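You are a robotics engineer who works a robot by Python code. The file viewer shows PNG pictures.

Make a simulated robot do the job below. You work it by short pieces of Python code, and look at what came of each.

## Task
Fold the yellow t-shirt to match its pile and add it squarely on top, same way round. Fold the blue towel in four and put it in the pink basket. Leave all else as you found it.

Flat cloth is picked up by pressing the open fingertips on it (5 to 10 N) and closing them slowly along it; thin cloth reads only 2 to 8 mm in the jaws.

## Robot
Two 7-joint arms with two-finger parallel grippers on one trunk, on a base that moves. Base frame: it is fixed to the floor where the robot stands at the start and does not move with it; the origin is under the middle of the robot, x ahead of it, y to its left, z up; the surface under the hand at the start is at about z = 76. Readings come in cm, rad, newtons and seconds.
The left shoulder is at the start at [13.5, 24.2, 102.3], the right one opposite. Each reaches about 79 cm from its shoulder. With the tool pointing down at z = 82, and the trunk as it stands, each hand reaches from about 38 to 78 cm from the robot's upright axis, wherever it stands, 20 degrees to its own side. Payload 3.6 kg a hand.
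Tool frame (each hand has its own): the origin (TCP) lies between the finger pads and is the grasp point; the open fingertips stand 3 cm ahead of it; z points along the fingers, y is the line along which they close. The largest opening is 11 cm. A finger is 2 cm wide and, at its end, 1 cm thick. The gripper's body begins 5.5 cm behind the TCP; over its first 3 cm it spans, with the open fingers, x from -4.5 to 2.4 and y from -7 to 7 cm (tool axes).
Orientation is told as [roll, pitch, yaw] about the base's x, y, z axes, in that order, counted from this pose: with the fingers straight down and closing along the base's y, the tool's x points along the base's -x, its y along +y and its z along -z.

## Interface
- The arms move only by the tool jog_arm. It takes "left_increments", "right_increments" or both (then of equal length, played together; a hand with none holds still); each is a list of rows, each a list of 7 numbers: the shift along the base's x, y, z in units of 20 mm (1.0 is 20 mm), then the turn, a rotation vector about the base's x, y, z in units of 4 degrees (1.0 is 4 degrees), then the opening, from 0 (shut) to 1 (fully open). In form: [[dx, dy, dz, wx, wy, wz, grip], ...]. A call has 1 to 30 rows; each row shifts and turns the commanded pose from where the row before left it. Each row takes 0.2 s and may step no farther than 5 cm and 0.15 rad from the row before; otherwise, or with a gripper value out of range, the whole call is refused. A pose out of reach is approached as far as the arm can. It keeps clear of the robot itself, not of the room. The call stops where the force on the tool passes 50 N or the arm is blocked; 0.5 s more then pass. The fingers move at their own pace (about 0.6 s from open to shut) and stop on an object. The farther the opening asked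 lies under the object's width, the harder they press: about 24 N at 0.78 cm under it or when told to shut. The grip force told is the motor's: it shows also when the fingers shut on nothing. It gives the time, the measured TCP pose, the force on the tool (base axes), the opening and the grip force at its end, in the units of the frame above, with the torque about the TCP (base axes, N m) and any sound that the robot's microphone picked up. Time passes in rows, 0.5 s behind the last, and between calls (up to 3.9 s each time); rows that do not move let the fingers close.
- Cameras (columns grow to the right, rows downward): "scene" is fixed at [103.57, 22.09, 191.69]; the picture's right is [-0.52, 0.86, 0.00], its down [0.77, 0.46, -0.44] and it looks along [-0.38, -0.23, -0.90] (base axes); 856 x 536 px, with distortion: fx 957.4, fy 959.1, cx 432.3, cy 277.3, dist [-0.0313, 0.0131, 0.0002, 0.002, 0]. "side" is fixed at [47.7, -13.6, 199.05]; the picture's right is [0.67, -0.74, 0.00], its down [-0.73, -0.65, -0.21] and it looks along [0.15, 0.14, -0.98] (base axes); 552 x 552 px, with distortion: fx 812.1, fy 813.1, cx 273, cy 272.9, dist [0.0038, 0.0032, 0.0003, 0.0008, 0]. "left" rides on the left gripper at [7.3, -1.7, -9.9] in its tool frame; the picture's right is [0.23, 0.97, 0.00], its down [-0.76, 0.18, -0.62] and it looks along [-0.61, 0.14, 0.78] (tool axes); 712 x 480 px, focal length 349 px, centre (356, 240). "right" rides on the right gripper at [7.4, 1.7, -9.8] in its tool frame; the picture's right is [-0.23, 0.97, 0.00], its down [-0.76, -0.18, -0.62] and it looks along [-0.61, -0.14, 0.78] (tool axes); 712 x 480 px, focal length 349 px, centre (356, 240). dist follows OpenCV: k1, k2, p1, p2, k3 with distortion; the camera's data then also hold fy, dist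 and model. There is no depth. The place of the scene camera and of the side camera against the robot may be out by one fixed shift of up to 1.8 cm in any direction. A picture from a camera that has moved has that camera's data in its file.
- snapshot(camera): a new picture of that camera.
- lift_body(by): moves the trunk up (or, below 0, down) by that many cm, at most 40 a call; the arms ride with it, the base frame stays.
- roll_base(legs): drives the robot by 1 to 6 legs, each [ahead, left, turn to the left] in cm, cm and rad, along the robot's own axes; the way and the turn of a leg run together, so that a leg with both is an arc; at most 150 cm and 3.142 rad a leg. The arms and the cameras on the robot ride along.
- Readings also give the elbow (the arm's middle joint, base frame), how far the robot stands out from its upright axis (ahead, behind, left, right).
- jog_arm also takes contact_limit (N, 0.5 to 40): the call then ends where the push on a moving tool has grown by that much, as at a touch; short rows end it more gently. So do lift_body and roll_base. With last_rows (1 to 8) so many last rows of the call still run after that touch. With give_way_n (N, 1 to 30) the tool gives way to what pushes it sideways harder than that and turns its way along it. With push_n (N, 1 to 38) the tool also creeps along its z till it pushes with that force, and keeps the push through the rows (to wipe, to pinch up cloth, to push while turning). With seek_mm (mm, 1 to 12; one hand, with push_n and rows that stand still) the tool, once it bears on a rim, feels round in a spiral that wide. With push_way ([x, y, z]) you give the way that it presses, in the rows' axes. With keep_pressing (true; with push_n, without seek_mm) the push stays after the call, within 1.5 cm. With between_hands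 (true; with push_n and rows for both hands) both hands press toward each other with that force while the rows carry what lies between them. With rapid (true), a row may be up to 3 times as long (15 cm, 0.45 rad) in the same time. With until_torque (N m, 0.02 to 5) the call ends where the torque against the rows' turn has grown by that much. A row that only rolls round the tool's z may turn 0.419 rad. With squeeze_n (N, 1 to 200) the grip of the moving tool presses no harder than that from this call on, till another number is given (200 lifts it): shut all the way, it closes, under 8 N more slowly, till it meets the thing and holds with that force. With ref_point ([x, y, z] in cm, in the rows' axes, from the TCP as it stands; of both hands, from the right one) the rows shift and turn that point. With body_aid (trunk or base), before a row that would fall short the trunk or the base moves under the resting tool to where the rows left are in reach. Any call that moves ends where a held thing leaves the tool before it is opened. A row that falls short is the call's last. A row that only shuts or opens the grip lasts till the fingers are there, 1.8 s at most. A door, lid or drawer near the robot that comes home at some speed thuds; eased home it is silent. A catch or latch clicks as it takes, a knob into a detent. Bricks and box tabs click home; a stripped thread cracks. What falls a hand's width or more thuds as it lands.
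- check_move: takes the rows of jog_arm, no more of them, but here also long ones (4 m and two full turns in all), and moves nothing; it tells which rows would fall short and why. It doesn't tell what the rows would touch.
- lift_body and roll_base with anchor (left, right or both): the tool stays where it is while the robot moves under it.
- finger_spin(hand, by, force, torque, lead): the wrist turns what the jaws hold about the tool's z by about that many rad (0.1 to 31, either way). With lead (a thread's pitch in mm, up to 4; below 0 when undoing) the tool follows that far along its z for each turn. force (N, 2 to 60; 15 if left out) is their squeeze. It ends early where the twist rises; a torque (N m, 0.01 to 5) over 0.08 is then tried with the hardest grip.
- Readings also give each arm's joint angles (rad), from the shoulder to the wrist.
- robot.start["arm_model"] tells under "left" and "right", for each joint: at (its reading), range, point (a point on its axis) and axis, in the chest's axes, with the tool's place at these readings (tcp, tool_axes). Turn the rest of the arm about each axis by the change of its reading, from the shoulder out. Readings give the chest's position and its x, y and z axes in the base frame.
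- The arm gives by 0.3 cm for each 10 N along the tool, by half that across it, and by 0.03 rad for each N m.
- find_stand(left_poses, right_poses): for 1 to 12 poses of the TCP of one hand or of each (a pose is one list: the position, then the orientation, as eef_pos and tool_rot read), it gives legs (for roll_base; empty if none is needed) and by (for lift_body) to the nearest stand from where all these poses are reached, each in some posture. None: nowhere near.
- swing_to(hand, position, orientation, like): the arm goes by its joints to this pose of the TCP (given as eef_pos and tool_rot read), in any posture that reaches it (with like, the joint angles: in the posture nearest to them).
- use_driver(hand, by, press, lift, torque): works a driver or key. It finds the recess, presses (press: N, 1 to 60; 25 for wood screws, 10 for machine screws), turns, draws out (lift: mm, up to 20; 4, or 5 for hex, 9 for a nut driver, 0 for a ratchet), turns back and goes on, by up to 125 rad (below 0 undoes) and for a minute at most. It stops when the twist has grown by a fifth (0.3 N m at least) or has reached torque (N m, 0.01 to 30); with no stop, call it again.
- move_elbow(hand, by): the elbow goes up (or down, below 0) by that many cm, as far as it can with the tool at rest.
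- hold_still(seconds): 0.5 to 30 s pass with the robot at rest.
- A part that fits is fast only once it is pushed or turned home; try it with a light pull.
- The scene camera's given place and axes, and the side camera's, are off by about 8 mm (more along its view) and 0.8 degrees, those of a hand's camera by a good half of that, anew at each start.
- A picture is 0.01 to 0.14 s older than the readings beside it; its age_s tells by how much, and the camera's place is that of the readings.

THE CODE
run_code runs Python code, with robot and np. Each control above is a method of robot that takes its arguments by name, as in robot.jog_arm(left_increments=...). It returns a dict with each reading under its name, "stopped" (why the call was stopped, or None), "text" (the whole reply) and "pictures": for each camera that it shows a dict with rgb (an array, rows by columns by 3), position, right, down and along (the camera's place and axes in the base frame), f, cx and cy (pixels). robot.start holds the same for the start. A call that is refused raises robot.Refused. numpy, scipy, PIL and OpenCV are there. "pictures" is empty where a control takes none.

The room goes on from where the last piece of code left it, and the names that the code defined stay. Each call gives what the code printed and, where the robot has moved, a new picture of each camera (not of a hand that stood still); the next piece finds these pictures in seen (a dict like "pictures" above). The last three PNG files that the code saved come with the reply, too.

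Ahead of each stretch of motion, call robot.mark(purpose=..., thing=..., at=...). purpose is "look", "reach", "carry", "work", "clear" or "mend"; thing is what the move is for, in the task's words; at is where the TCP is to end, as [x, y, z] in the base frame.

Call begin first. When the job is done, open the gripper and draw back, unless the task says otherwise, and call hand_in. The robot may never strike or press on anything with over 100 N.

Request:
begin()

```text
The code runs in /workdir/runs/start0.
time: 0.0
left_eef_pos: [55.5, 19.48, 93.44]
left_tool_rot: [0.0, 0.011, -0.002]
left_force: [0.0, 0.0, 0.0]
left_torque: [0.0, 0.0, 0.0]
left_opening: 11.0
left_grip_force: 0.0
left_joint angles: [2.072, 0.707, -1.484, 1.719, 2.506, -2.183, 1.798]
left_elbow: [38.71, 42.2, 107.0]
right_eef_pos: [37.9, -16.51, 96.3]
right_tool_rot: [0.003, -0.003, 0.0]
right_force: [0.0, 0.0, 0.0]
right_torque: [0.0, 0.0, 0.0]
right_opening: 11.0
right_grip_force: 0.1
right_joint angles: [2.103, 0.798, -1.26, 2.351, -1.937, 2.229, -2.314]
right_elbow: [36.61, -44.59, 108.1]
trunk travel left (down, up): [-14.3, 62.0]
robot x, y, heading: [0.22, 0.17, 0.001]
stands out: [61.0, 27.0, 49.0, 52.0]
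chest position: [11.63, -0.01, 102.92]
chest axes: [[0.9466, 0.0, -0.3224], [0.0, 1.0, 0.0], [0.3224, 0.0, 0.9466]]
at 0 s; pictures: scene, right, left, side
```

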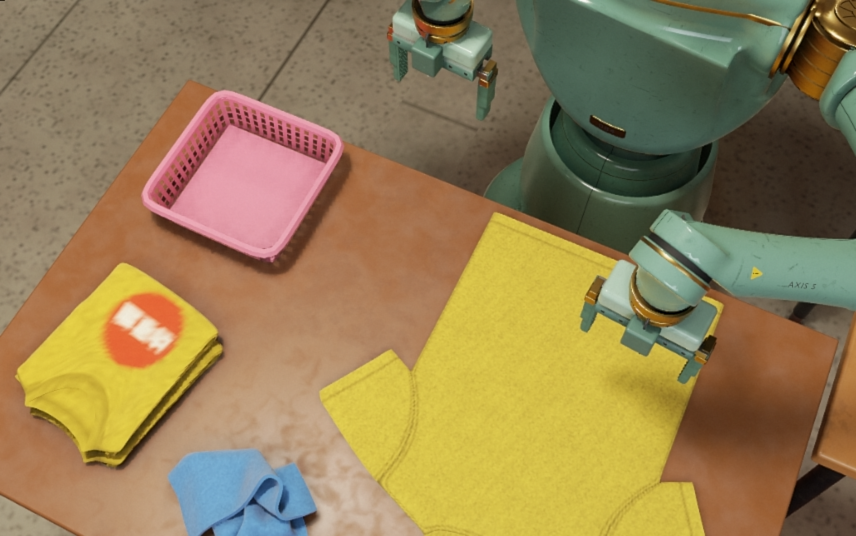

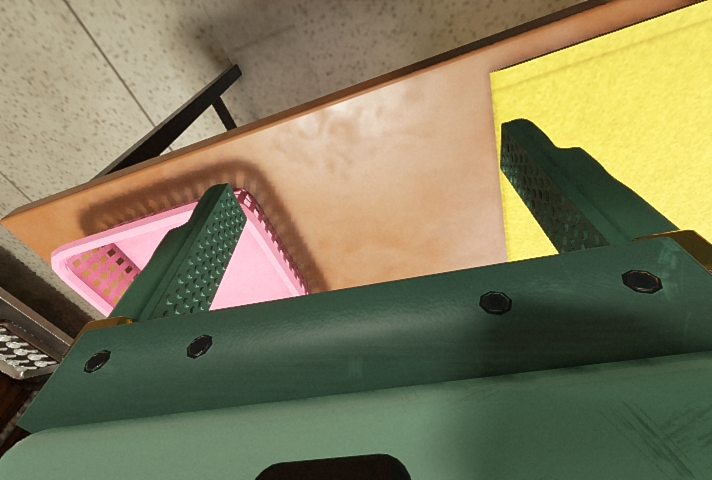

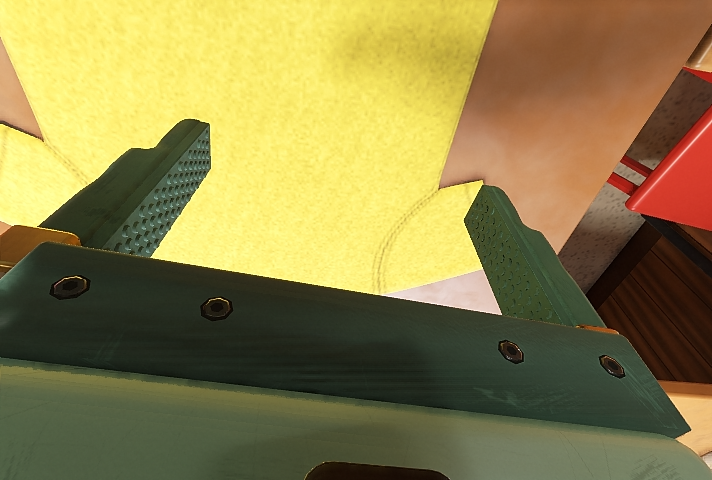

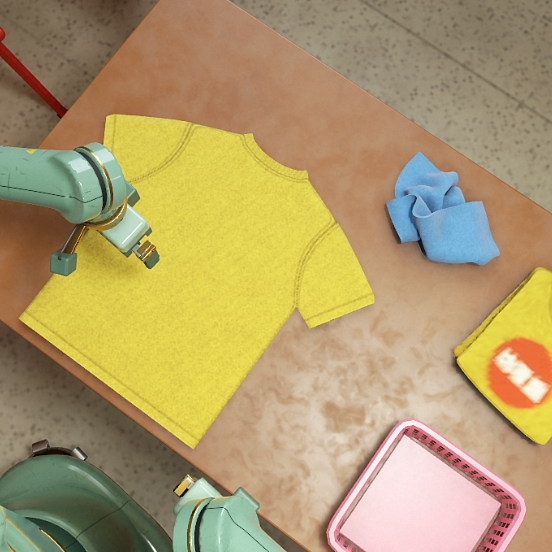

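```python
import cv2, numpy as np
from PIL import Image
print(robot.start.keys())
P=robot.start['pictures']
for k,v in P.items(): print(k,{a:(b if a!='rgb' else b.shape) for a,b in v.items()})
def proj(c,pts):
    pts=np.asarray(pts,float).reshape(-1,3)
    R=np.array([c['right'],c['down'],c['along']],float)
    q=(pts-np.array(c['position']))@R.T
    x=q[:,0]/q[:,2]; y=q[:,1]/q[:,2]
    d=c.get('dist')
    if d is not None:
        k1,k2,p1,p2,k3=d
        r2=x*x+y*y
        s=1+k1*r2+k2*r2*r2+k3*r2**3
        x,y=x*s+2*p1*x*y+p2*(r2+2*x*x), y*s+p1*(r2+2*y*y)+2*p2*x*y
    return np.stack([c['f']*x+c['cx'],c.get('fy',c['f'])*y+c['cy']],1)
def ray(c,uv):
    K=np.array([[c['f'],0,c['cx']],[0,c.get('fy',c['f']),c['cy']],[0,0,1]],float)
    d=c.get('dist'); d=np.array(d,float) if d is not None else np.zeros(5)
    n=cv2.undistortPoints(np.array(uv,float).reshape(-1,1,2),K,d).reshape(-1,2)
    R=np.array([c['right'],c['down'],c['along']],float)
    v=np.c_[n,np.ones(len(n))]@R
    return np.array(c['position'],float),v
def bp(c,uv,z=76):
    o,v=ray(c,uv)
    t=(z-o[2])/v[:,2]
    return o+v*t[:,None]
def tri(obs):
    A=np.zeros((3,3));b=np.zeros(3);L=[]
    for c,uv in obs:
        o,v=ray(c,[uv]);v=v[0]/np.linalg.norm(v[0]);M=np.eye(3)-np.outer(v,v);A+=M;b+=M@o;L.append((o,M))
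    p=np.linalg.solve(A,b)
    return p,[float(np.linalg.norm(M@(p-o))) for o,M in L]
def top(c,z=76,xr=(20,110),yr=(-75,65),s=8,grid=True,step=10):
    xs=np.arange(xr[1],xr[0],-1/s); ys=np.arange(yr[1],yr[0],-1/s)
    Y,X=np.meshgrid(ys,xs)
    uv=proj(c,np.stack([X.ravel(),Y.ravel(),np.full(X.size,z)],1)).astype(np.float32)
    im=cv2.remap(np.ascontiguousarray(c['rgb']),uv[:,0].reshape(X.shape),uv[:,1].reshape(X.shape),cv2.INTER_CUBIC)
    if grid:
        ov=im.copy()
        for x in range(int(np.ceil(xr[0]/step)*step),int(xr[1])+1,step):
            r=int((xr[1]-x)*s); cv2.line(ov,(0,r),(im.shape[1],r),(255,255,255),1)
        for y in range(int(np.ceil(yr[0]/step)*step),int(yr[1])+1,step):
            r=int((yr[1]-y)*s); cv2.line(ov,(r,0),(r,im.shape[0]),(255,255,255),1)
        im=cv2.addWeighted(im,0.65,ov,0.35,0)
        for x in range(int(np.ceil(xr[0]/step)*step),int(xr[1])+1,step):
            cv2.putText(im,str(x),(2,int((xr[1]-x)*s)-2),0,0.45,(0,255,255),1)
        for y in range(int(np.ceil(yr[0]/step)*step),int(yr[1])+1,step):
            cv2.putText(im,str(y),(int((yr[1]-y)*s)+2,12),0,0.45,(0,255,255),1)
    return im
def save(im,n): Image.fromarray(im).save(n)
save(top(P['scene']),'a.png'); save(top(P['side']),'b.png')
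```

```text
dict_keys(['stopped', 'text', 'time', 'left_eef_pos', 'left_tool_rot', 'left_force', 'left_torque', 'left_opening', 'left_grip_force', 'left_joint angles', 'left_elbow', 'right_eef_pos', 'right_tool_rot', 'right_force', 'right_torque', 'right_opening', 'right_grip_force', 'right_joint angles', 'right_elbow', 'trunk travel left (down, up)', 'robot x, y, heading', 'stands out', 'chest position', 'chest axes', 'pictures', 'arm_model'])
scene {'position': array([103.57,  22.09, 191.69]), 'right': array([-0.5176,  0.8556,  0.    ]), 'down': array([ 0.7668,  0.4639, -0.4436]), 'along': array([-0.3795, -0.2296, -0.8962]), 'f': 957.4, 'cx': 432.3, 'cy': 277.3, 'fy': 959.1, 'dist': array([-0.0313,  0.0131,  0.0002,  0.002 ,  0.    ]), 'model': 'radial', 'age_s': 0.083, 'rgb': (536, 856, 3)}
right {'position': array([ 30.47, -14.82, 106.18]), 'right': array([0.2261, 0.9741, 0.0045]), 'down': array([ 0.7599, -0.1793,  0.6248]), 'along': array([ 0.6094, -0.1379, -0.7808]), 'f': 348.6, 'cx': 356.0, 'cy': 240.0, 'age_s': 0.099, 'rgb': (480, 712, 3)}
left {'position': array([ 48.28,  17.82, 103.43]), 'right': array([-0.2266,  0.974 ,  0.003 ]), 'down': array([0.7687, 0.177 , 0.6147]), 'along': array([ 0.5981,  0.1416, -0.7888]), 'f': 348.6, 'cx': 356.0, 'cy': 240.0, 'age_s': 0.075, 'rgb': (480, 712, 3)}
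side {'position': array([ 47.7 , -13.6 , 199.05]), 'right': array([ 0.6683, -0.7439,  0.    ]), 'down': array([-0.7276, -0.6536, -0.2083]), 'along': array([ 0.1549,  0.1392, -0.9781]), 'f': 812.1, 'cx': 273.0, 'cy': 272.9, 'fy': 813.1, 'dist': array([0.0038, 0.0032, 0.0003, 0.0008, 0.    ]), 'model': 'radial', 'age_s': 0.091, 'rgb': (552, 552, 3)}
at 0 s; pictures: a.png, b.png
```

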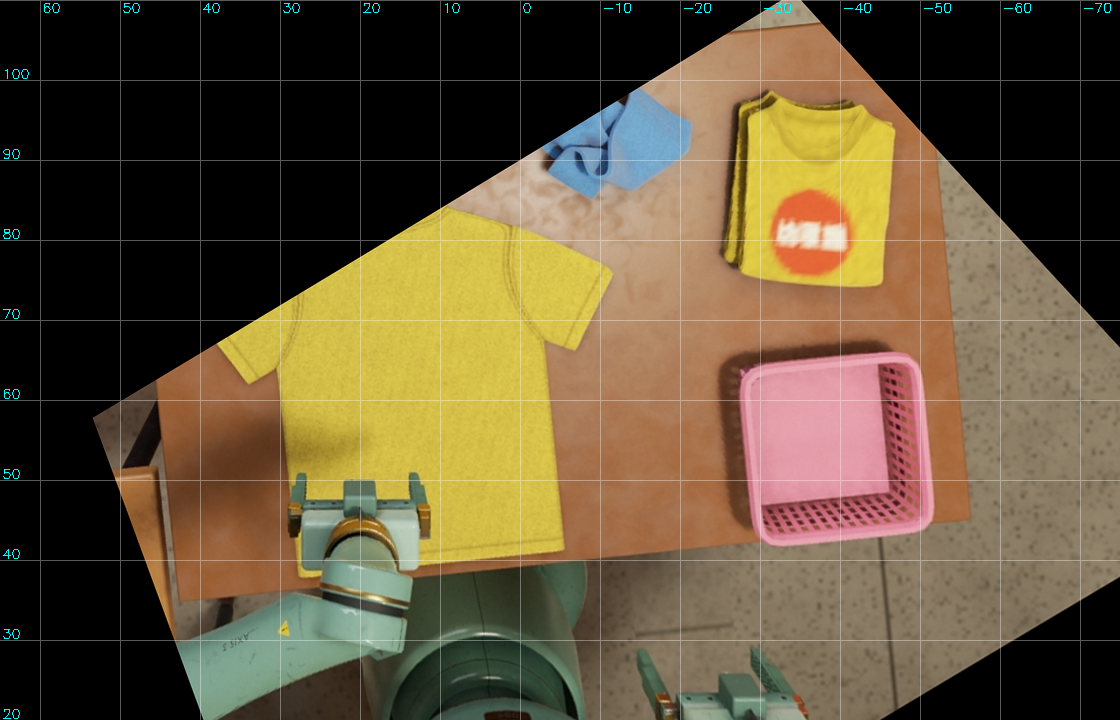

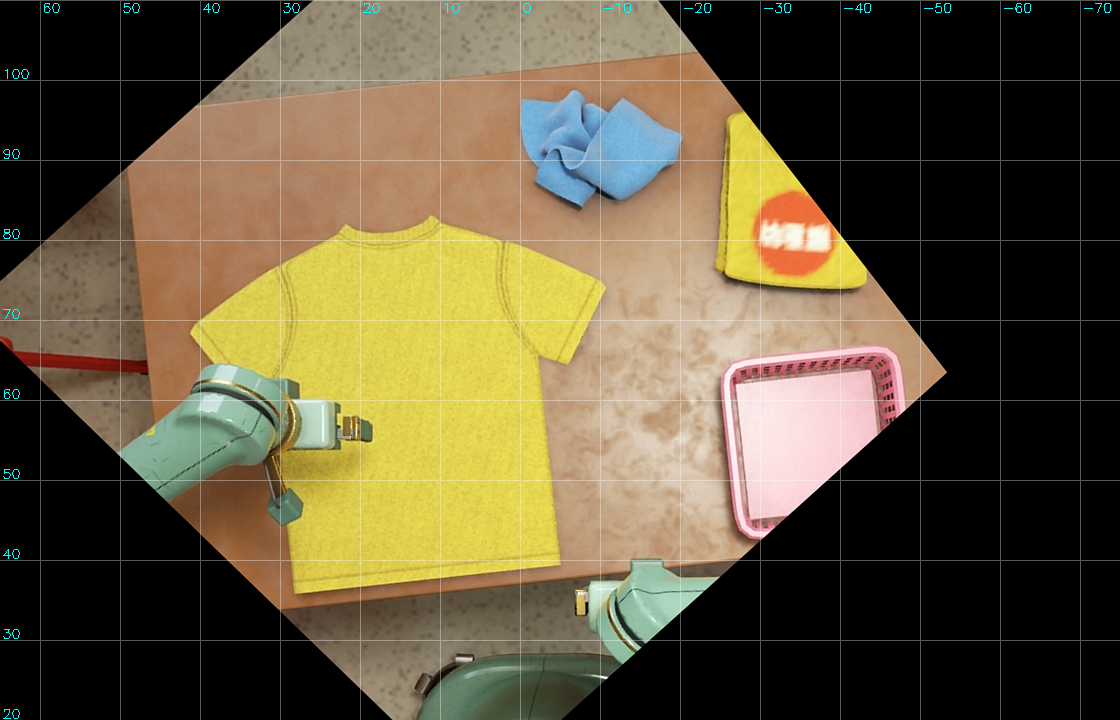

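```python
def crop(c,x0,y0,x1,y1,s=4,grid=0):
    im=cv2.resize(np.ascontiguousarray(c['rgb'][y0:y1,x0:x1]),None,fx=s,fy=s,interpolation=cv2.INTER_CUBIC)
    if grid:
        for x in range((x0//grid+1)*grid,x1,grid):
            u=int((x-x0+.5)*s); cv2.line(im,(u,0),(u,8),(255,255,255),1); cv2.putText(im,str(x),(u-12,20),0,0.4,(255,255,255),1)
        for y in range((y0//grid+1)*grid,y1,grid):
            v=int((y-y0+.5)*s); cv2.line(im,(0,v),(8,v),(255,255,255),1); cv2.putText(im,str(y),(10,v+4),0,0.4,(255,255,255),1)
    return im
def avg(cam,n=6):
    L=[robot.snapshot(camera=cam) for _ in range(n)]
    c=dict(L[0]['pictures'][cam]); c['rgb']=np.mean([l['pictures'][cam]['rgb'].astype(float) for l in L],0).astype(np.uint8); return c
S0=avg('scene'); D0=avg('side')
save(crop(S0,0,245,245,485,4,20),'a.png'); save(crop(D0,370,135,552,455,4,20),'b.png'); save(crop(S0,150,430,340,536,5,20),'c.png')
print(robot.start['arm_model'])
```

```text
{'left': {'at': [2.07101, 0.70738, -1.48423, 1.7188, 2.50699, -2.18306, 1.79734], 'range': [[-1.15192, 2.96706], [-0.40143, 2.56563], [-2.56563, 2.56563], [0.03491, 2.51327], [-2.86234, 2.86234], [-2.86234, 2.86234], [-3.00197, 3.00197]], 'point': [[1.92, 17.37, 0.01], [1.92, 24.17, 0.01], [8.16, 30.25, 3.43], [24.25, 42.24, 12.52], [30.3, 36.0, 16.77], [38.56, 19.46, 23.21], [40.28, 19.46, 17.99]], 'axis': [[0.0, -1.0, 0.0], [-0.4802, 0.0, 0.8772], [-0.6667, -0.6499, -0.365], [0.5277, -0.0658, -0.8469], [-0.4222, 0.8448, -0.3287], [-0.9576, 0.1958, 0.2116], [-0.3126, -0.0006, 0.9499]], 'slides': [False, False, False, False, False, False, False], 'tcp': [44.5, 19.47, 5.16], 'tool_axes': [[-0.9499, 0.0018, -0.3126], [0.0016, 1.0, 0.0011], [0.3126, 0.0006, -0.9499]]}, 'right': {'at': [2.10382, 0.79779, -1.25995, 2.35043, -1.93679, 2.22809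, -2.31413], 'range': [[-1.15192, 2.96706], [-0.40143, 2.56563], [-2.56563, 2.56563], [0.03491, 2.51327], [-2.86234, 2.86234], [-2.86234, 2.86234], [-3.00197, 3.00197]], 'point': [[1.92, -17.37, 0.01], [1.92, -24.17, 0.01], [7.55, -30.87, 3.33], [21.93, -44.56, 12.87], [22.99, -35.69, 16.56], [20.72, -16.58, 20.16], [22.51, -16.55, 14.96]], 'axis': [[0.0, -1.0, 0.0], [0.5088, 0.0, -0.8609], [0.6012, -0.7158, 0.3553], [-0.6729, -0.2136, 0.7083], [-0.1161, 0.976, 0.184], [-0.4403, 0.588, -0.6785], [0.3261, 0.004, -0.9453]], 'slides': [False, False, False, False, False, False, False], 'tcp': [26.92, -16.5, 2.2], 'tool_axes': [[-0.9453, 0.0001, -0.3261], [-0.0012, 1.0, 0.0038], [0.3261, 0.004, -0.9453]]}}
at 0 s; pictures: a.png, b.png, c.png
```

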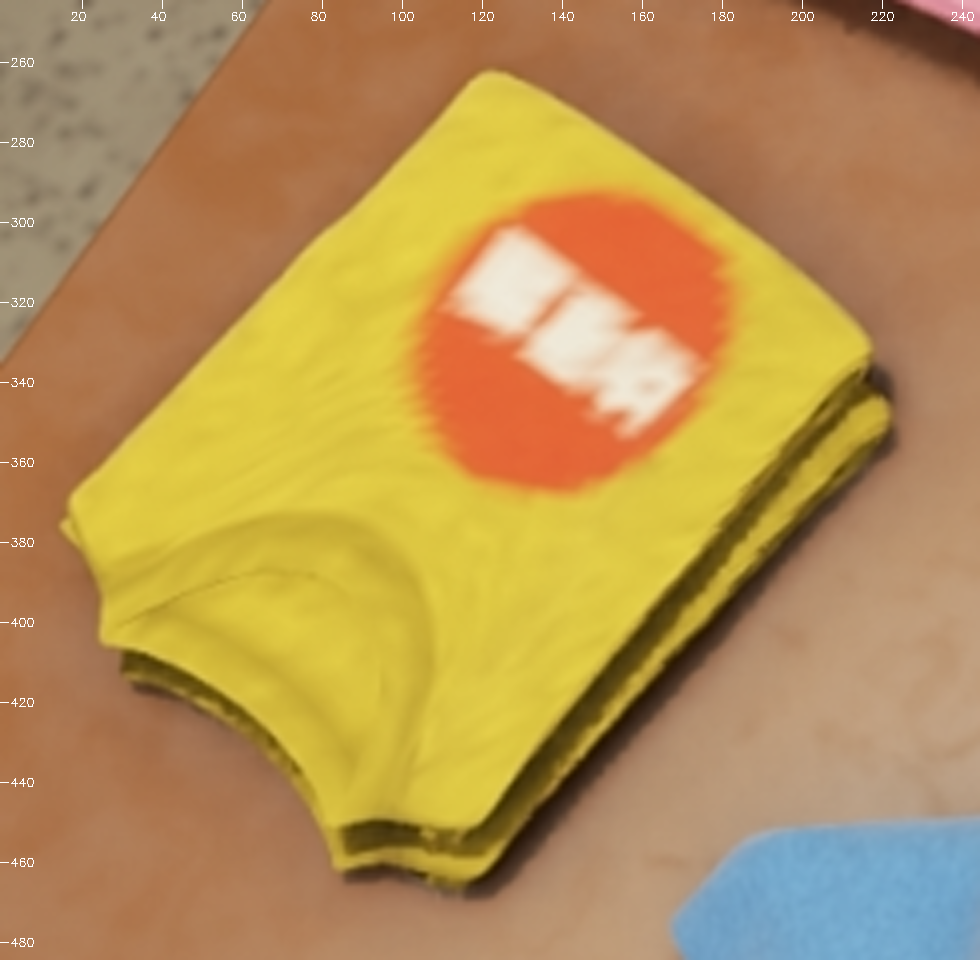

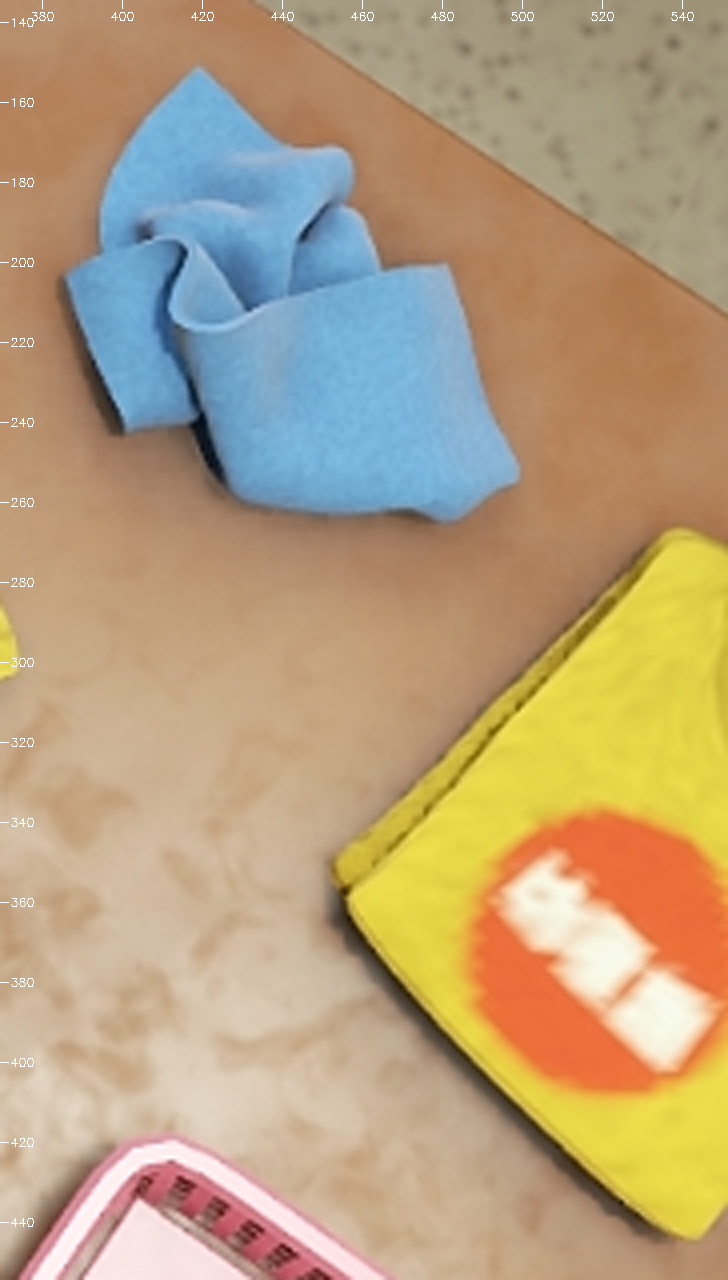

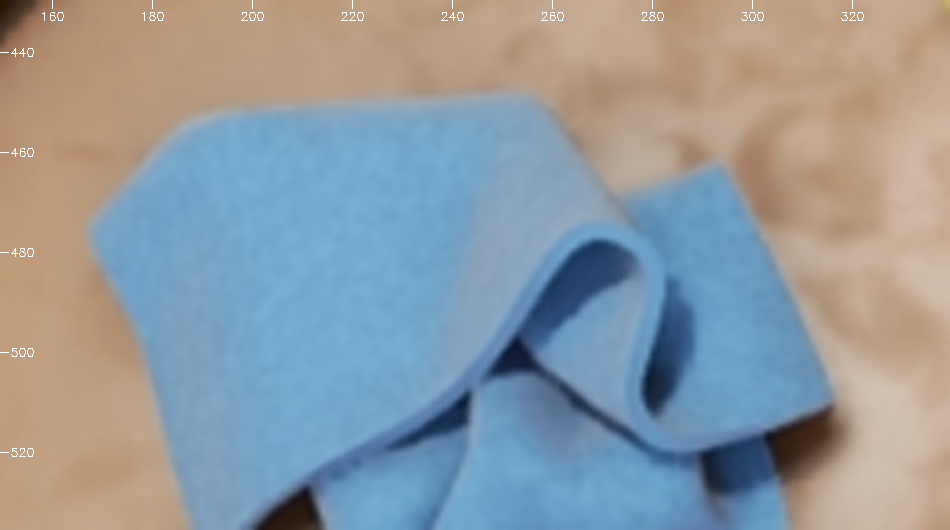

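```python
R0=avg('right'); L0=avg('left')
save(top(R0,xr=(25,80),yr=(-60,40),s=10),'a.png'); save(top(L0,xr=(40,100),yr=(-20,60),s=12),'b.png')
print('hemR', bp(R0,[(490,71)]), bp(S0,[(495,212)]), bp(D0,[(195,448)]))
print('armpit R', bp(L0,[(44,139)]), bp(S0,[(411,372)]), bp(D0,[(297,308)]))
print('armpit L', bp(L0,[(439,189)]), bp(S0,[(661,482)]))
print('sleeve L low', bp(L0,[(483,180)]), bp(S0,[(693,482)]))
print(tri([(S0,(495,212)),(D0,(195,448))]), tri([(S0,(319,394)),(D0,(375,301))]), tri([(S0,(391,349)),(D0,(310,328))]))
print('pile top corners', tri([(S0,(217,331)),(D0,(456,360))]), tri([(S0,(121,262)),(D0,(543,444))]), tri([(S0,(118,449)),(D0,(538,267))]))
print('pile bottom', tri([(S0,(222,347)),(D0,(452,352))]))
print('print', tri([(S0,(128,301)),(D0,(536,402))]),tri([(S0,(157,353)),(D0,(508,347))]))
print('towel',tri([(S0,(294,462)),(D0,(400,242))]),tri([(S0,(316,510)),(D0,(386,203))]),tri([(S0,(167,477)),(D0,(499,253))]),tri([(S0,(269,475)),(D0,(415,215))]))
def fs(**k):
    try:
        r=robot.find_stand(**k); print(r['text'])
    except Exception as e: print('ERR',e)
fs(right_poses=[[76,-35,82,0,0,0]])
fs(right_poses=[[85,-35,82,0,0,0]])
fs(right_poses=[[95,-35,82,0,0,0]])
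fs(right_poses=[[95,-35,102,0,0,0]])
fs(right_poses=[[97,-3,79,0,0,0]])
fs(left_poses=[[97,-3,79,0,0,0]])
```

```text
hemR [[39.61670769 -5.79747537 76.        ]] [[41.36950399 -5.31856857 76.        ]] [[39.76684478 -5.18508275 76.        ]]
armpit R [[64.6373951 -4.2868074 76.       ]] [[67.6044592  -2.87389361 76.        ]] [[65.55634471 -2.50443235 76.        ]]
armpit L [[61.76629178 28.67963748 76.        ]] [[63.96096132 30.75471982 76.        ]]
sleeve L low [[60.04517718 32.12515638 76.        ]] [[61.94139401 34.10957582 76.        ]]
(array([39.89061489, -5.44535353, 73.78474009]), [0.48844806846206607, 0.4884480684620755]) (array([ 75.29550007, -11.28242029,  73.89580202]), [0.7745772786840418, 0.7745772786840538]) (array([65.25097786, -6.56353862, 74.23320092]), [0.7758014771442404, 0.7758014771442406])
pile top corners (array([ 75.87906475, -26.26093303,  77.54563554]), [0.8930212007370247, 0.8930212007370237]) (array([ 74.71323503, -43.29121717,  77.93225227]), [0.7688591490997441, 0.768859149099731]) (array([ 94.87422389, -26.52083558,  78.95930502]), [1.0133279140106926, 1.0133279140106874])
pile bottom (array([ 76.87665372, -25.23052222,  75.48392969]), [0.8813534140152287, 0.8813534140152411])
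print (array([ 78.76066019, -38.74818658,  78.08189047]), [0.7488554983229716, 0.7488554983229573]) (array([ 82.46255905, -30.74827157,  78.11420657]), [0.9014177457252005, 0.9014177457251943])
towel (array([84.640943  , -8.26394561, 76.00776995]), [0.893034430530724, 0.8930344305307317]) (array([88.0697757 , -2.58921942, 75.95512217]), [0.9588796082042071, 0.958879608204212]) (array([ 94.17680158, -20.96888943,  74.64168017]), [0.9644823314748434, 0.9644823314748407]) (array([88.02478812, -7.9290193 , 81.63861299]), [1.4172702978500156, 1.4172702978500071])
legs: [[15.0, -7.5, 0.0]]
by: 0.0
legs: [[30.0, -7.5, 0.0]]
by: 10.0
legs: [[30.0, -15.0, 0.0], [0.0, 0.0, 0.524]]
by: 10.0
legs: [[30.0, -15.0, 0.0], [0.0, 0.0, 0.524]]
by: 10.0
legs: [[22.5, 0.0, 0.0], [0.0, 0.0, 1.047]]
by: 10.0
legs: [[30.0, -22.5, 0.0], [0.0, 0.0, -0.524]]
by: 10.0
at 0 s; pictures: scene, side, a.png, b.png
```

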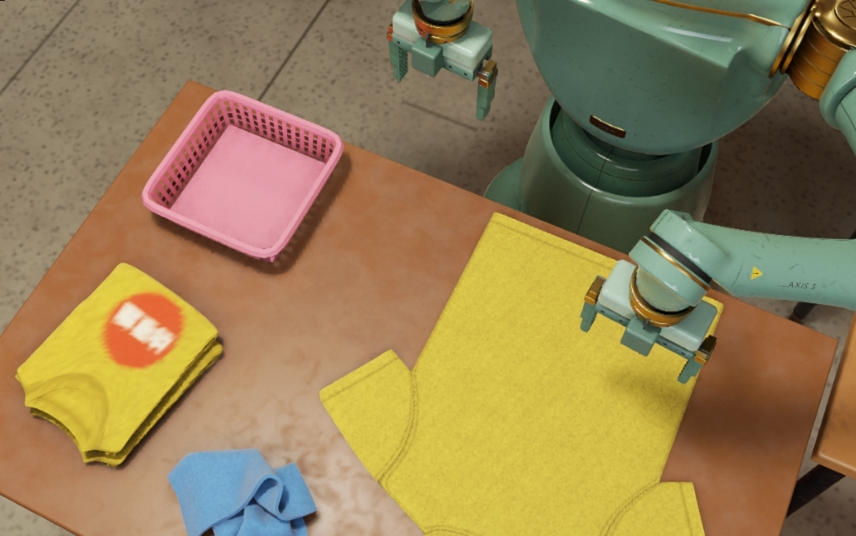

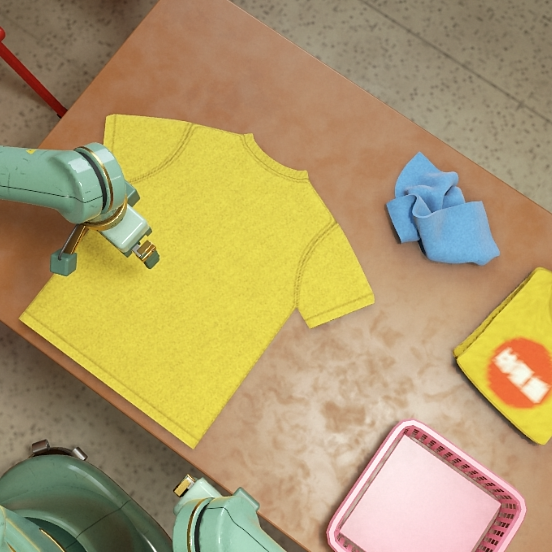

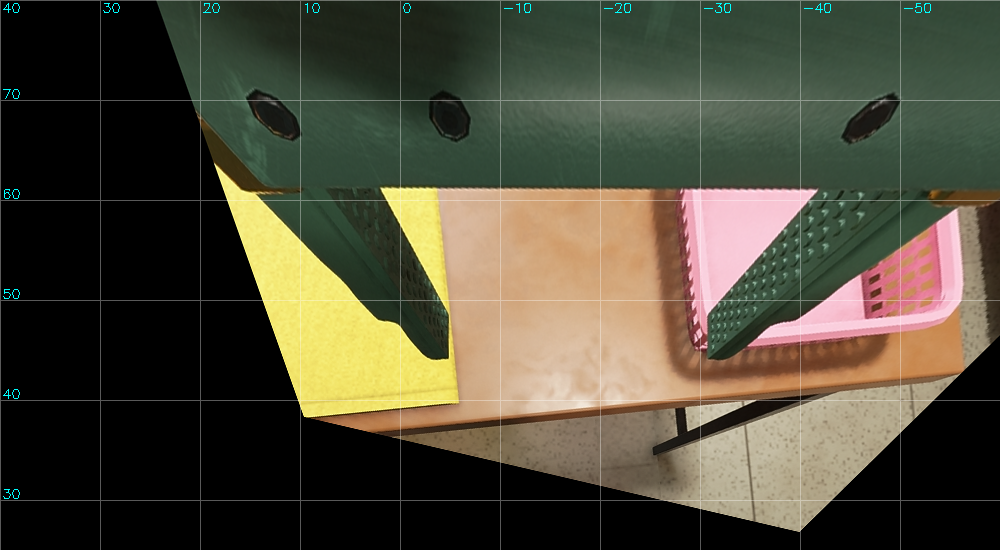

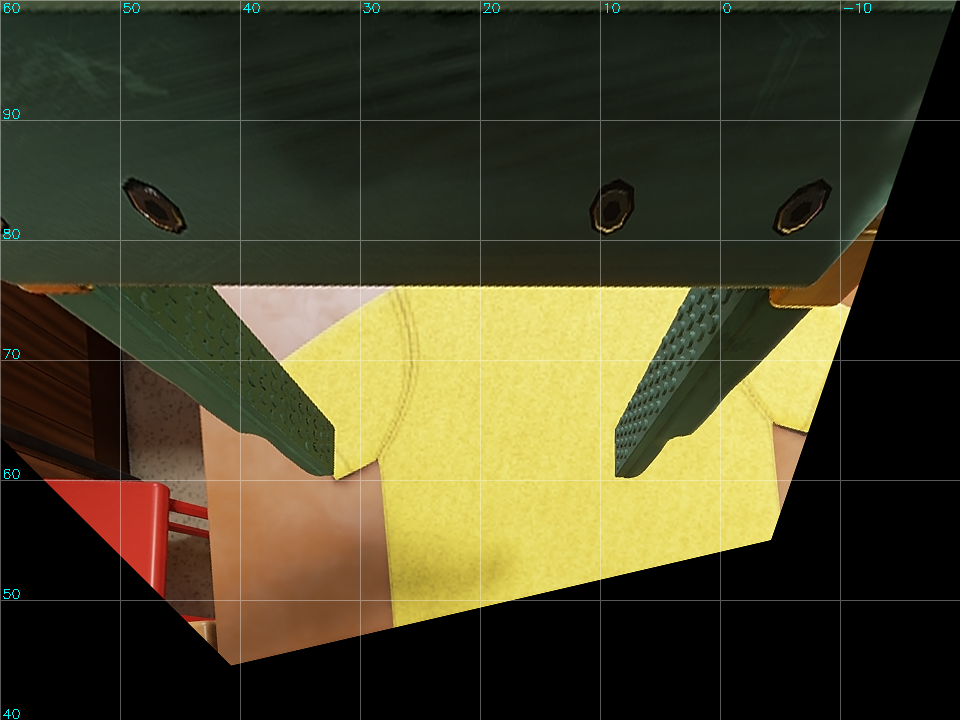

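```python
from scipy.spatial.transform import Rotation as Rot
R0T=np.diag([-1.,1,-1])
def Rtool(rpy): return Rot.from_euler('xyz',rpy).as_matrix()@R0T
st=robot.start
def tips(r,h):
    p=np.array(r[h+'_eef_pos']);R=Rtool(r[h+'_tool_rot']);o=r[h+'_opening']
    return [p+R@np.array([0,s*(o/2+0.5),3]) for s in(-1,1)]
def tile(items,s=10,w=20,cols=6):
    T=[]
    for c,uv,name in items:
        u,v=uv
        M=np.array([[s,0,-(u-w/2)*s],[0,s,-(v-w/2)*s]],float)
        im=cv2.warpAffine(np.ascontiguousarray(c['rgb']),M,(w*s,w*s),flags=cv2.INTER_CUBIC)
        cv2.drawMarker(im,(w*s//2,w*s//2),(255,0,0),cv2.MARKER_CROSS,10,1)
        cv2.putText(im,f'{name} {u:.0f},{v:.0f}',(2,12),0,0.42,(0,0,0),2);cv2.putText(im,f'{name} {u:.0f},{v:.0f}',(2,12),0,0.42,(255,255,255),1)
        T.append(im)
    while len(T)%cols: T.append(np.zeros_like(T[0]))
    return np.vstack([np.hstack(T[i:i+cols]) for i in range(0,len(T),cols)])
it=[]
for h in('left','right'):
    for i,t in enumerate(tips(st,h)):
        it.append((S0,proj(S0,t)[0],'S'+h+str(i))); it.append((D0,proj(D0,t)[0],'D'+h+str(i)))
save(tile(it,6,50,4),'a.png')
it=[(S0,(495,212),'S hemR'),(D0,(195,448),'D hemR'),(R0,(490,71),'R hemR'),(S0,(723,304),'S hemL'),(D0,(19,319),'D hemL'),
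(S0,(411,372),'S apR'),(D0,(297,308),'D apR'),(L0,(44,139),'L apR'),(S0,(661,482),'S apL'),(L0,(439,189),'L apL'),(S0,(693,482),'S slL'),(L0,(483,180),'L slL'),
(S0,(319,394),'S tipR'),(D0,(375,301),'D tipR'),(S0,(391,349),'S slR'),(D0,(310,328),'D slR'),(D0,(106,115),'D tipL'),(D0,(307,171),'D nkR'),(D0,(252,133),'D nkL'),(S0,(190,79),'S tabR'),(R0,(1,218),'R tabR'),(S0,(837,339),'S tabL'),(S0,(423,532),'S nkR'),(S0,(380,485),'S shR'),(D0,(335,220),'D shR'),(D0,(194,122),'D shL'),(L0,(387,293),'L shL')]
save(tile(it,10,20,6),'b.png')
```

```text
at 0 s; pictures: a.png, b.png
```

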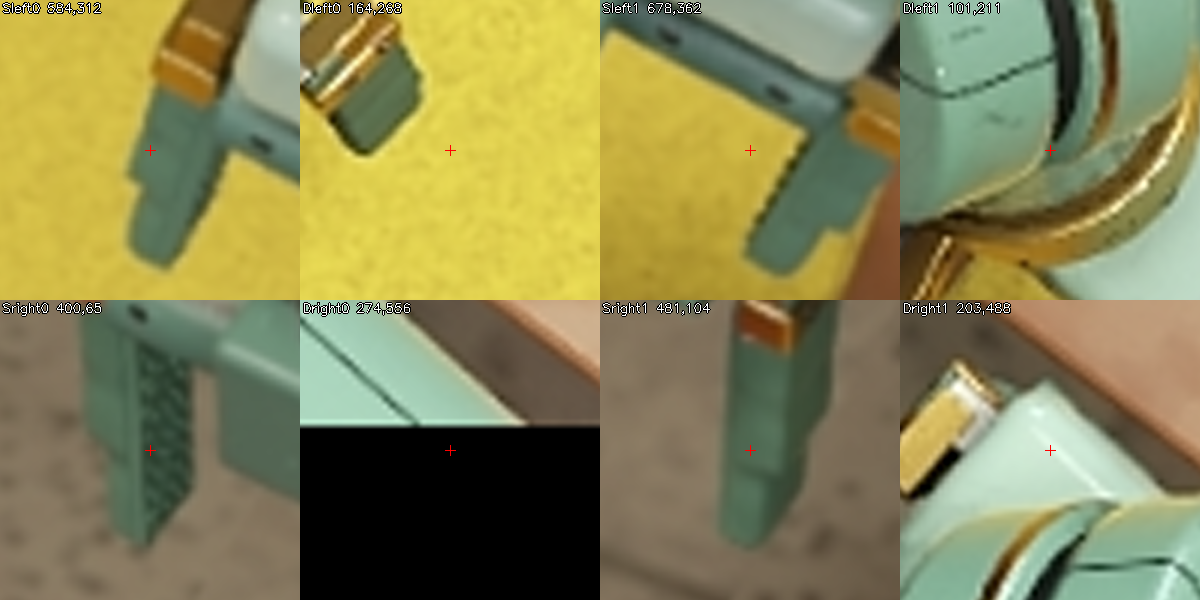

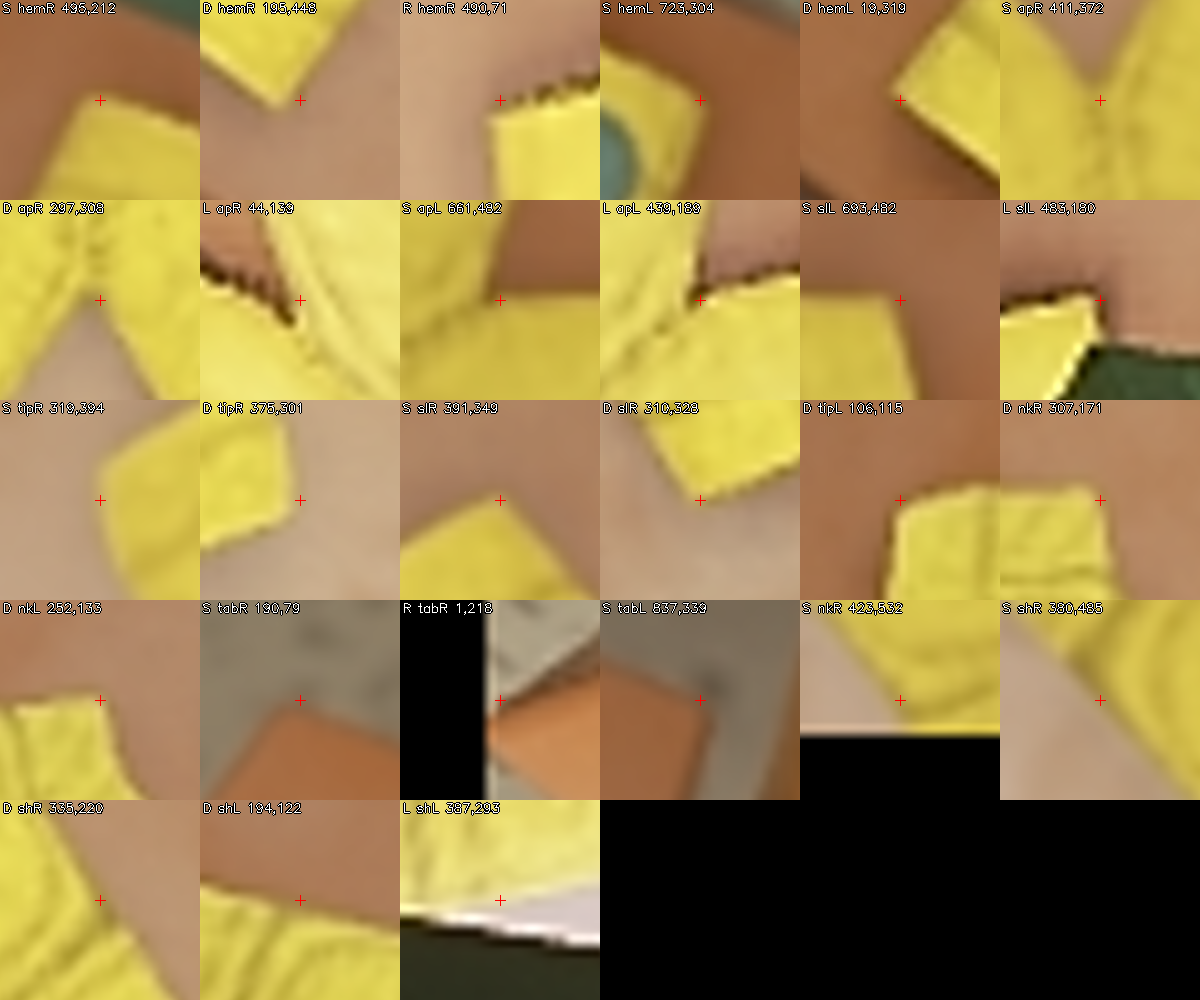

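```python
from scipy.optimize import least_squares
def adj(c,d):
    c=dict(c); R=Rot.from_rotvec(d[3:6]).as_matrix()
    c['position']=np.array(c['position'])+d[:3]
    for k in('right','down','along'): c[k]=R@np.array(c[k])
    return c
def tp(r,h,v): return np.array(r[h+'_eef_pos'])+Rtool(r[h+'_tool_rot'])@np.array(v)
CAM={'S':S0,'D':D0,'R':R0,'L':L0}
LM={'hemR':{'S':(493.7,211.3),'D':(192.8,448.9),'R':(489,72.3)},
'hemL':{'S':(723.7,303.2),'D':(18,318)},
'apR':{'S':(410.6,371.3),'D':(296,306.8),'L':(44,141.5)},
'apL':{'S':(659.6,481.8),'L':(438,189.7)},
'slL':{'S':(692,481.4),'L':(482.3,179.2)},
'tipR':{'S':(318.6,393),'D':(374.6,302)},
'slR':{'S':(391,348.8),'D':(309.5,328.3)},
'tabR':{'S':(188.5,79.2),'R':(-1.5,220.5)},
'shR':{'S':(378.3,482.5),'D':(336.3,222)}}
FT=[('S',tp(st,'left',[-1,-6,3]),(583.7,330.3)),('S',tp(st,'left',[-1,6,3]),(681,382)),('S',tp(st,'right',[-1,-6,3]),(396.2,80)),('S',tp(st,'right',[-1,6,3]),(479,119.5)),('D',tp(st,'left',[0,-6.5,3]),(154.5,264.2))]
names=list(LM)
ZT=[76,0.7]
def unpack(x):
    return {k:adj(CAM[k],x[6*i:6*i+6]+np.r_[x[24:27]*(k in'SD'),0,0,0]) for i,k in enumerate('SDRL')}
def res(x):
    C=unpack(x); z=x[27]; r=[]
    for j,n in enumerate(names):
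        p=np.r_[x[28+2*j:30+2*j],z+(0 if n=='tabR' else .2)]
        for k,uv in LM[n].items(): r+=list((proj(C[k],p)[0]-uv)/(0.7 if k in 'SD' else 1.5))
    for k,p,uv in FT: r+=list((proj(C[k],p)[0]-uv)/2.5)
    for i,k in enumerate('SDRL'):
        r+=list(x[6*i:6*i+3]/(0.7 if k in'SD' else 0.4)); r+=list(x[6*i+3:6*i+6]/np.radians(0.6 if k in 'SD' else 0.4))
    r+=list(x[24:27]/0.9); r.append((z-ZT[0])/ZT[1])
    return np.array(r)
x0=np.r_[np.zeros(27),76,np.concatenate([bp(S0,[LM[n]['S']])[0,:2] for n in names])]
sol=least_squares(res,x0); x=sol.x
np.set_printoptions(precision=2,suppress=True,linewidth=150)
print(sol.cost,x[:24].reshape(4,6)*[1,1,1,57.3,57.3,57.3],x[24:28]); print(res(x))
for j,n in enumerate(names): print(n,x[28+2*j:30+2*j])
COR={'scene':x[0:6]+np.r_[x[24:27],0,0,0],'side':x[6:12]+np.r_[x[24:27],0,0,0]}
def cal(c,n): return adj(c,COR[n])
Sc,Dc=cal(S0,'scene'),cal(D0,'side'); zt=x[27]
print('tipL',bp(Dc,[(105.3,115)],zt),'nk',bp(Dc,[(306.8,169.6),(252,132.6)],zt),'shL',bp(Dc,[(191.5,122.5)],zt))
print('pile top corners', tri([(Sc,(217,331)),(Dc,(456,360))]), tri([(Sc,(121,262)),(Dc,(543,444))]), tri([(Sc,(118,449)),(Dc,(538,267))]))
print('print', tri([(Sc,(128,301)),(Dc,(536,402))]),tri([(Sc,(157,353)),(Dc,(508,347))]))
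save(top(Sc,z=79.7,xr=(65,105),yr=(-55,-15),s=20,step=5),'a.png');save(top(Dc,z=zt),'b.png')
```

```text
7.485630502219486 [[-0.34 -0.2  -0.47 -0.27  0.38 -0.33]
 [ 0.11 -0.24  0.18 -0.34 -0.26 -0.53]
 [ 0.12 -0.52 -0.16 -0.29 -0.04 -0.03]
 [ 0.56  0.34  0.14  0.11 -0.32  0.35]] [-0.38 -0.72 -0.48 75.62]
[-0.05 -0.13 -0.32 -0.34 -0.4   0.03  0.    0.13 -0.02  0.13  0.29 -0.49  0.34 -0.07  0.12  0.43  0.01 -0.22  0.09  0.4  -0.03  0.21 -0.04 -0.37
 -0.12 -0.18 -0.1  -0.23  0.09  0.75 -0.05  0.82  0.01 -0.07  0.05  0.05  0.12 -0.23  0.2  -0.28 -0.05  0.38 -0.45  0.06 -0.08  0.17 -0.44  0.07
  0.09 -0.11 -0.49 -0.29 -0.67 -0.46  0.63 -0.54  0.16 -0.34  0.25 -0.56 -0.43 -0.89  0.31 -1.31 -0.4  -0.72 -0.1  -0.08  1.39  0.86  0.34  0.29
 -0.79  0.87 -0.42 -0.8  -0.54 -0.55]
hemR [39.84 -6.61]
hemL [36.55 26.53]
apR [66.   -4.15]
apL [62.76 29.3 ]
slL [60.74 32.68]
tipR [ 74.54 -12.66]
slR [64.76 -7.91]
tabR [ 43.11 -57.57]
shR [80.35 -0.01]
tipL [[69.22 39.55 75.62]] nk [[83.81  9.13 75.62]
 [82.68 19.83 75.62]] shL [[77.5  28.27 75.62]]
pile top corners (array([ 75.11, -27.33,  79.25]), [0.06835362191126196, 0.068353621911262]) (array([ 73.82, -44.1 ,  79.64]), [0.042501260528791, 0.042501260528778555]) (array([ 93.8 , -27.74,  80.53]), [0.12769617942295833, 0.12769617942295267])
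print (array([ 77.84, -39.65,  79.76]), [0.07715544967331232, 0.07715544967332749]) (array([ 81.55, -31.8 ,  79.76]), [0.05814209134479476, 0.05814209134481383])
at 0 s; pictures: a.png, b.png
```

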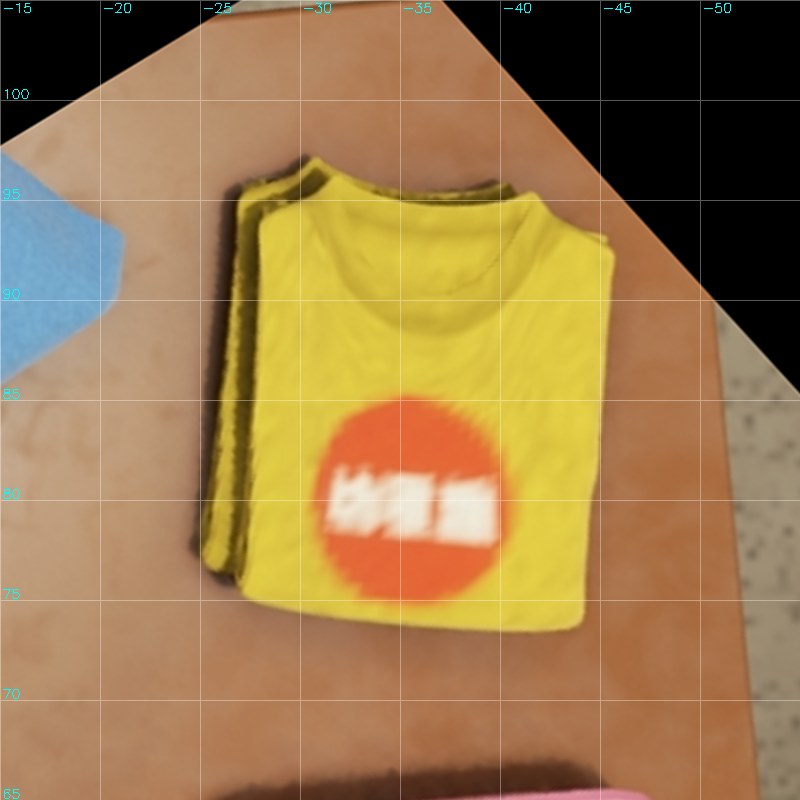

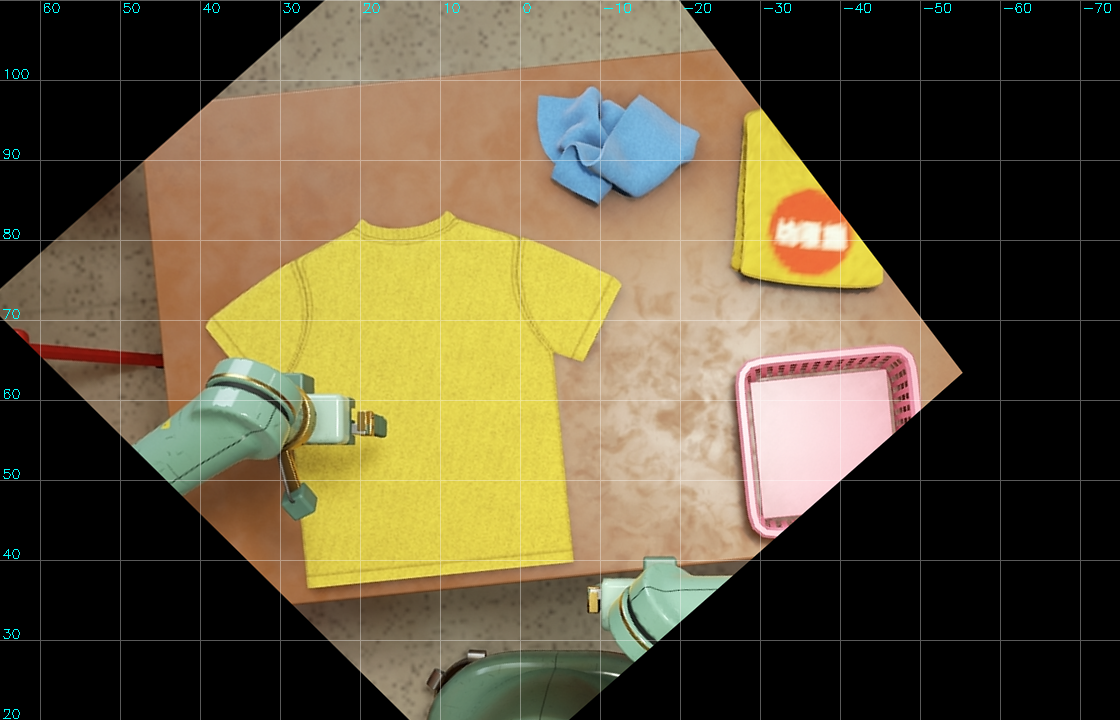

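```python
from scipy.spatial.transform import Slerp
ZT=75.7
H=np.array([38.2,9.96]); TH=np.radians(5.7)
U=np.array([np.cos(TH),np.sin(TH),0]); V=np.array([-np.sin(TH),np.cos(TH),0]); Z=np.array([0,0,1.])
def sp(u,v,h=0): return np.r_[H,ZT]+u*U+v*V+h*Z
def rv(ax,deg): return Rot.from_rotvec(np.array(ax,float)*np.radians(deg)).as_matrix()
def Rd(yaw=0): return rv(Z,yaw)@R0T
def tcp(tip,R): return np.array(tip)-3*R[:,2]
cur=robot.start
def pose(h): return np.array(cur[h+'_eef_pos']),Rtool(cur[h+'_tool_rot'])
def rows_from(p,R,L):
    out=[]
    for q,Q,g in L:
        out.append([*((q-p)/2),*(Rot.from_matrix(Q@R.T).as_rotvec()/np.radians(4)),float(np.clip(g/11,0,1))]); p,R=q,Q
    return out
def tobase(L,b):
    # poses as they would stand to the robot at stand b, moved to its present stand
    c=cur['robot x, y, heading']; M=rv(Z,np.degrees(c[2]-b[2]))
    return [(M@(q-np.r_[b[0],b[1],0])+np.r_[c[0],c[1],0],M@Q,g) for q,Q,g in L]
def chk(left=None,right=None,b=None,show=True):
    k={}
    for h,L in(('left',left),('right',right)):
        if L is not None: k[h+'_increments']=rows_from(*pose(h),tobase(L,b) if b is not None else L)
    try: r=robot.check_move(**k); t=r['text']
    except Exception as e: t='REF '+str(e)
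    if show: print(t)
    return t
def arc(u,v0,vf,lean0,tilt,n=5,yaw=0):
    s=np.sign(v0-vf); r=abs(v0-vf); L=[]
    for a in np.linspace(0,np.pi,n):
        R=rv(U,-s*-tilt*a/np.pi*1)@rv(V,-lean0)@Rd(5.7+yaw)
        L.append((tcp(sp(u,vf+s*r*np.cos(a),0.8*r*np.sin(a)+.3),R),R,0))
    return L
L=arc(33,-23,-8.6,25,35); print([(q,Q[:,2]) for q,Q,g in L])
for b in [(0,0,0),(4,6,0.1),(8,10,0.1),(8,5,-0.2),(8,10,-0.4)]:
    print('---',b); chk(left=arc(33,-23,-8.6,25,35),right=arc(2.5,-14.5,-8.6,0,35),b=b)
```

```text
[(array([72.06, -9.77, 78.72]), array([ 0.42,  0.04, -0.91])), (array([71.6 , -5.17, 86.83]), array([ 0.43, -0.1 , -0.9 ])), (array([70.55,  5.37, 90.11]), array([ 0.45, -0.23, -0.86])), (array([69.5 , 15.88, 86.58]), array([ 0.46, -0.36, -0.81])), (array([69.04, 20.43, 78.23]), array([ 0.47, -0.48, -0.74]))]
--- (0, 0, 0)
left hand would fall short: row 1 (row 1: joint 2 at its end (1 is at the shoulder); short by 2.1 cm and 0.017 rad; another posture of the arm reaches the last pose; with body_aid the robot looks for a place from which the rows are in reach)
right hand would fall short: row 5 (row 5: joint 2 at its end (1 is at the shoulder); short by 0.8 cm and 0.035 rad; no clear posture reaches the last pose from here; it does with the base 7.1 cm ahead and 7.1 to the left; it does with the tool turned by [0.175, 0.175, -0.105] rad about the base axes; with body_aid the robot looks for a place from which the rows are in reach)
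--- (4, 6, 0.1)
left hand would fall short: row 1, 2 (row 1: joint 2 at its end (1 is at the shoulder); short by 8.5 cm and 0.087 rad; another posture of the arm reaches the last pose; with body_aid the robot looks for a place from which the rows are in reach)
--- (8, 10, 0.1)
left hand would fall short: row 1, 2 (row 1: joint 2 at its end (1 is at the shoulder); short by 9.8 cm and 0.105 rad; another posture of the arm reaches the last pose; with body_aid the robot looks for a place from which the rows are in reach)
right hand would fall short: row 1, 2, 3, 4, 5 (row 1: joint 4 at its end (1 is at the shoulder); short by 10.7 cm and 0.0 rad; the last pose is in reach with the trunk moved by 5.0 cm; with body_aid the robot looks for a place from which the rows are in reach)
--- (8, 5, -0.2)
right hand would fall short: row 2, 3, 4, 5 (row 2: the arm would meet the robot's body; short by 2.2 cm and 0.087 rad; no clear posture reaches the last pose from here; it does with the base -7.1 cm ahead and 7.1 to the left; it does with the tool turned by [0.244, 0.07, 0.0] rad about the base axes; with body_aid the robot looks for a place from which the rows are in reach)
--- (8, 10, -0.4)
right hand would fall short: row 3, 4, 5 (row 3: the arm would meet the robot's body; short by 3.6 cm and 0.122 rad; no clear posture reaches the last pose from here; it does with the base -7.1 cm ahead and 7.1 to the left; it does with the tool turned by [0.175, 0.436, -0.209] rad about the base axes; with body_aid the robot looks for a place from which the rows are in reach)
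at 0 s; pictures: scene, side
```

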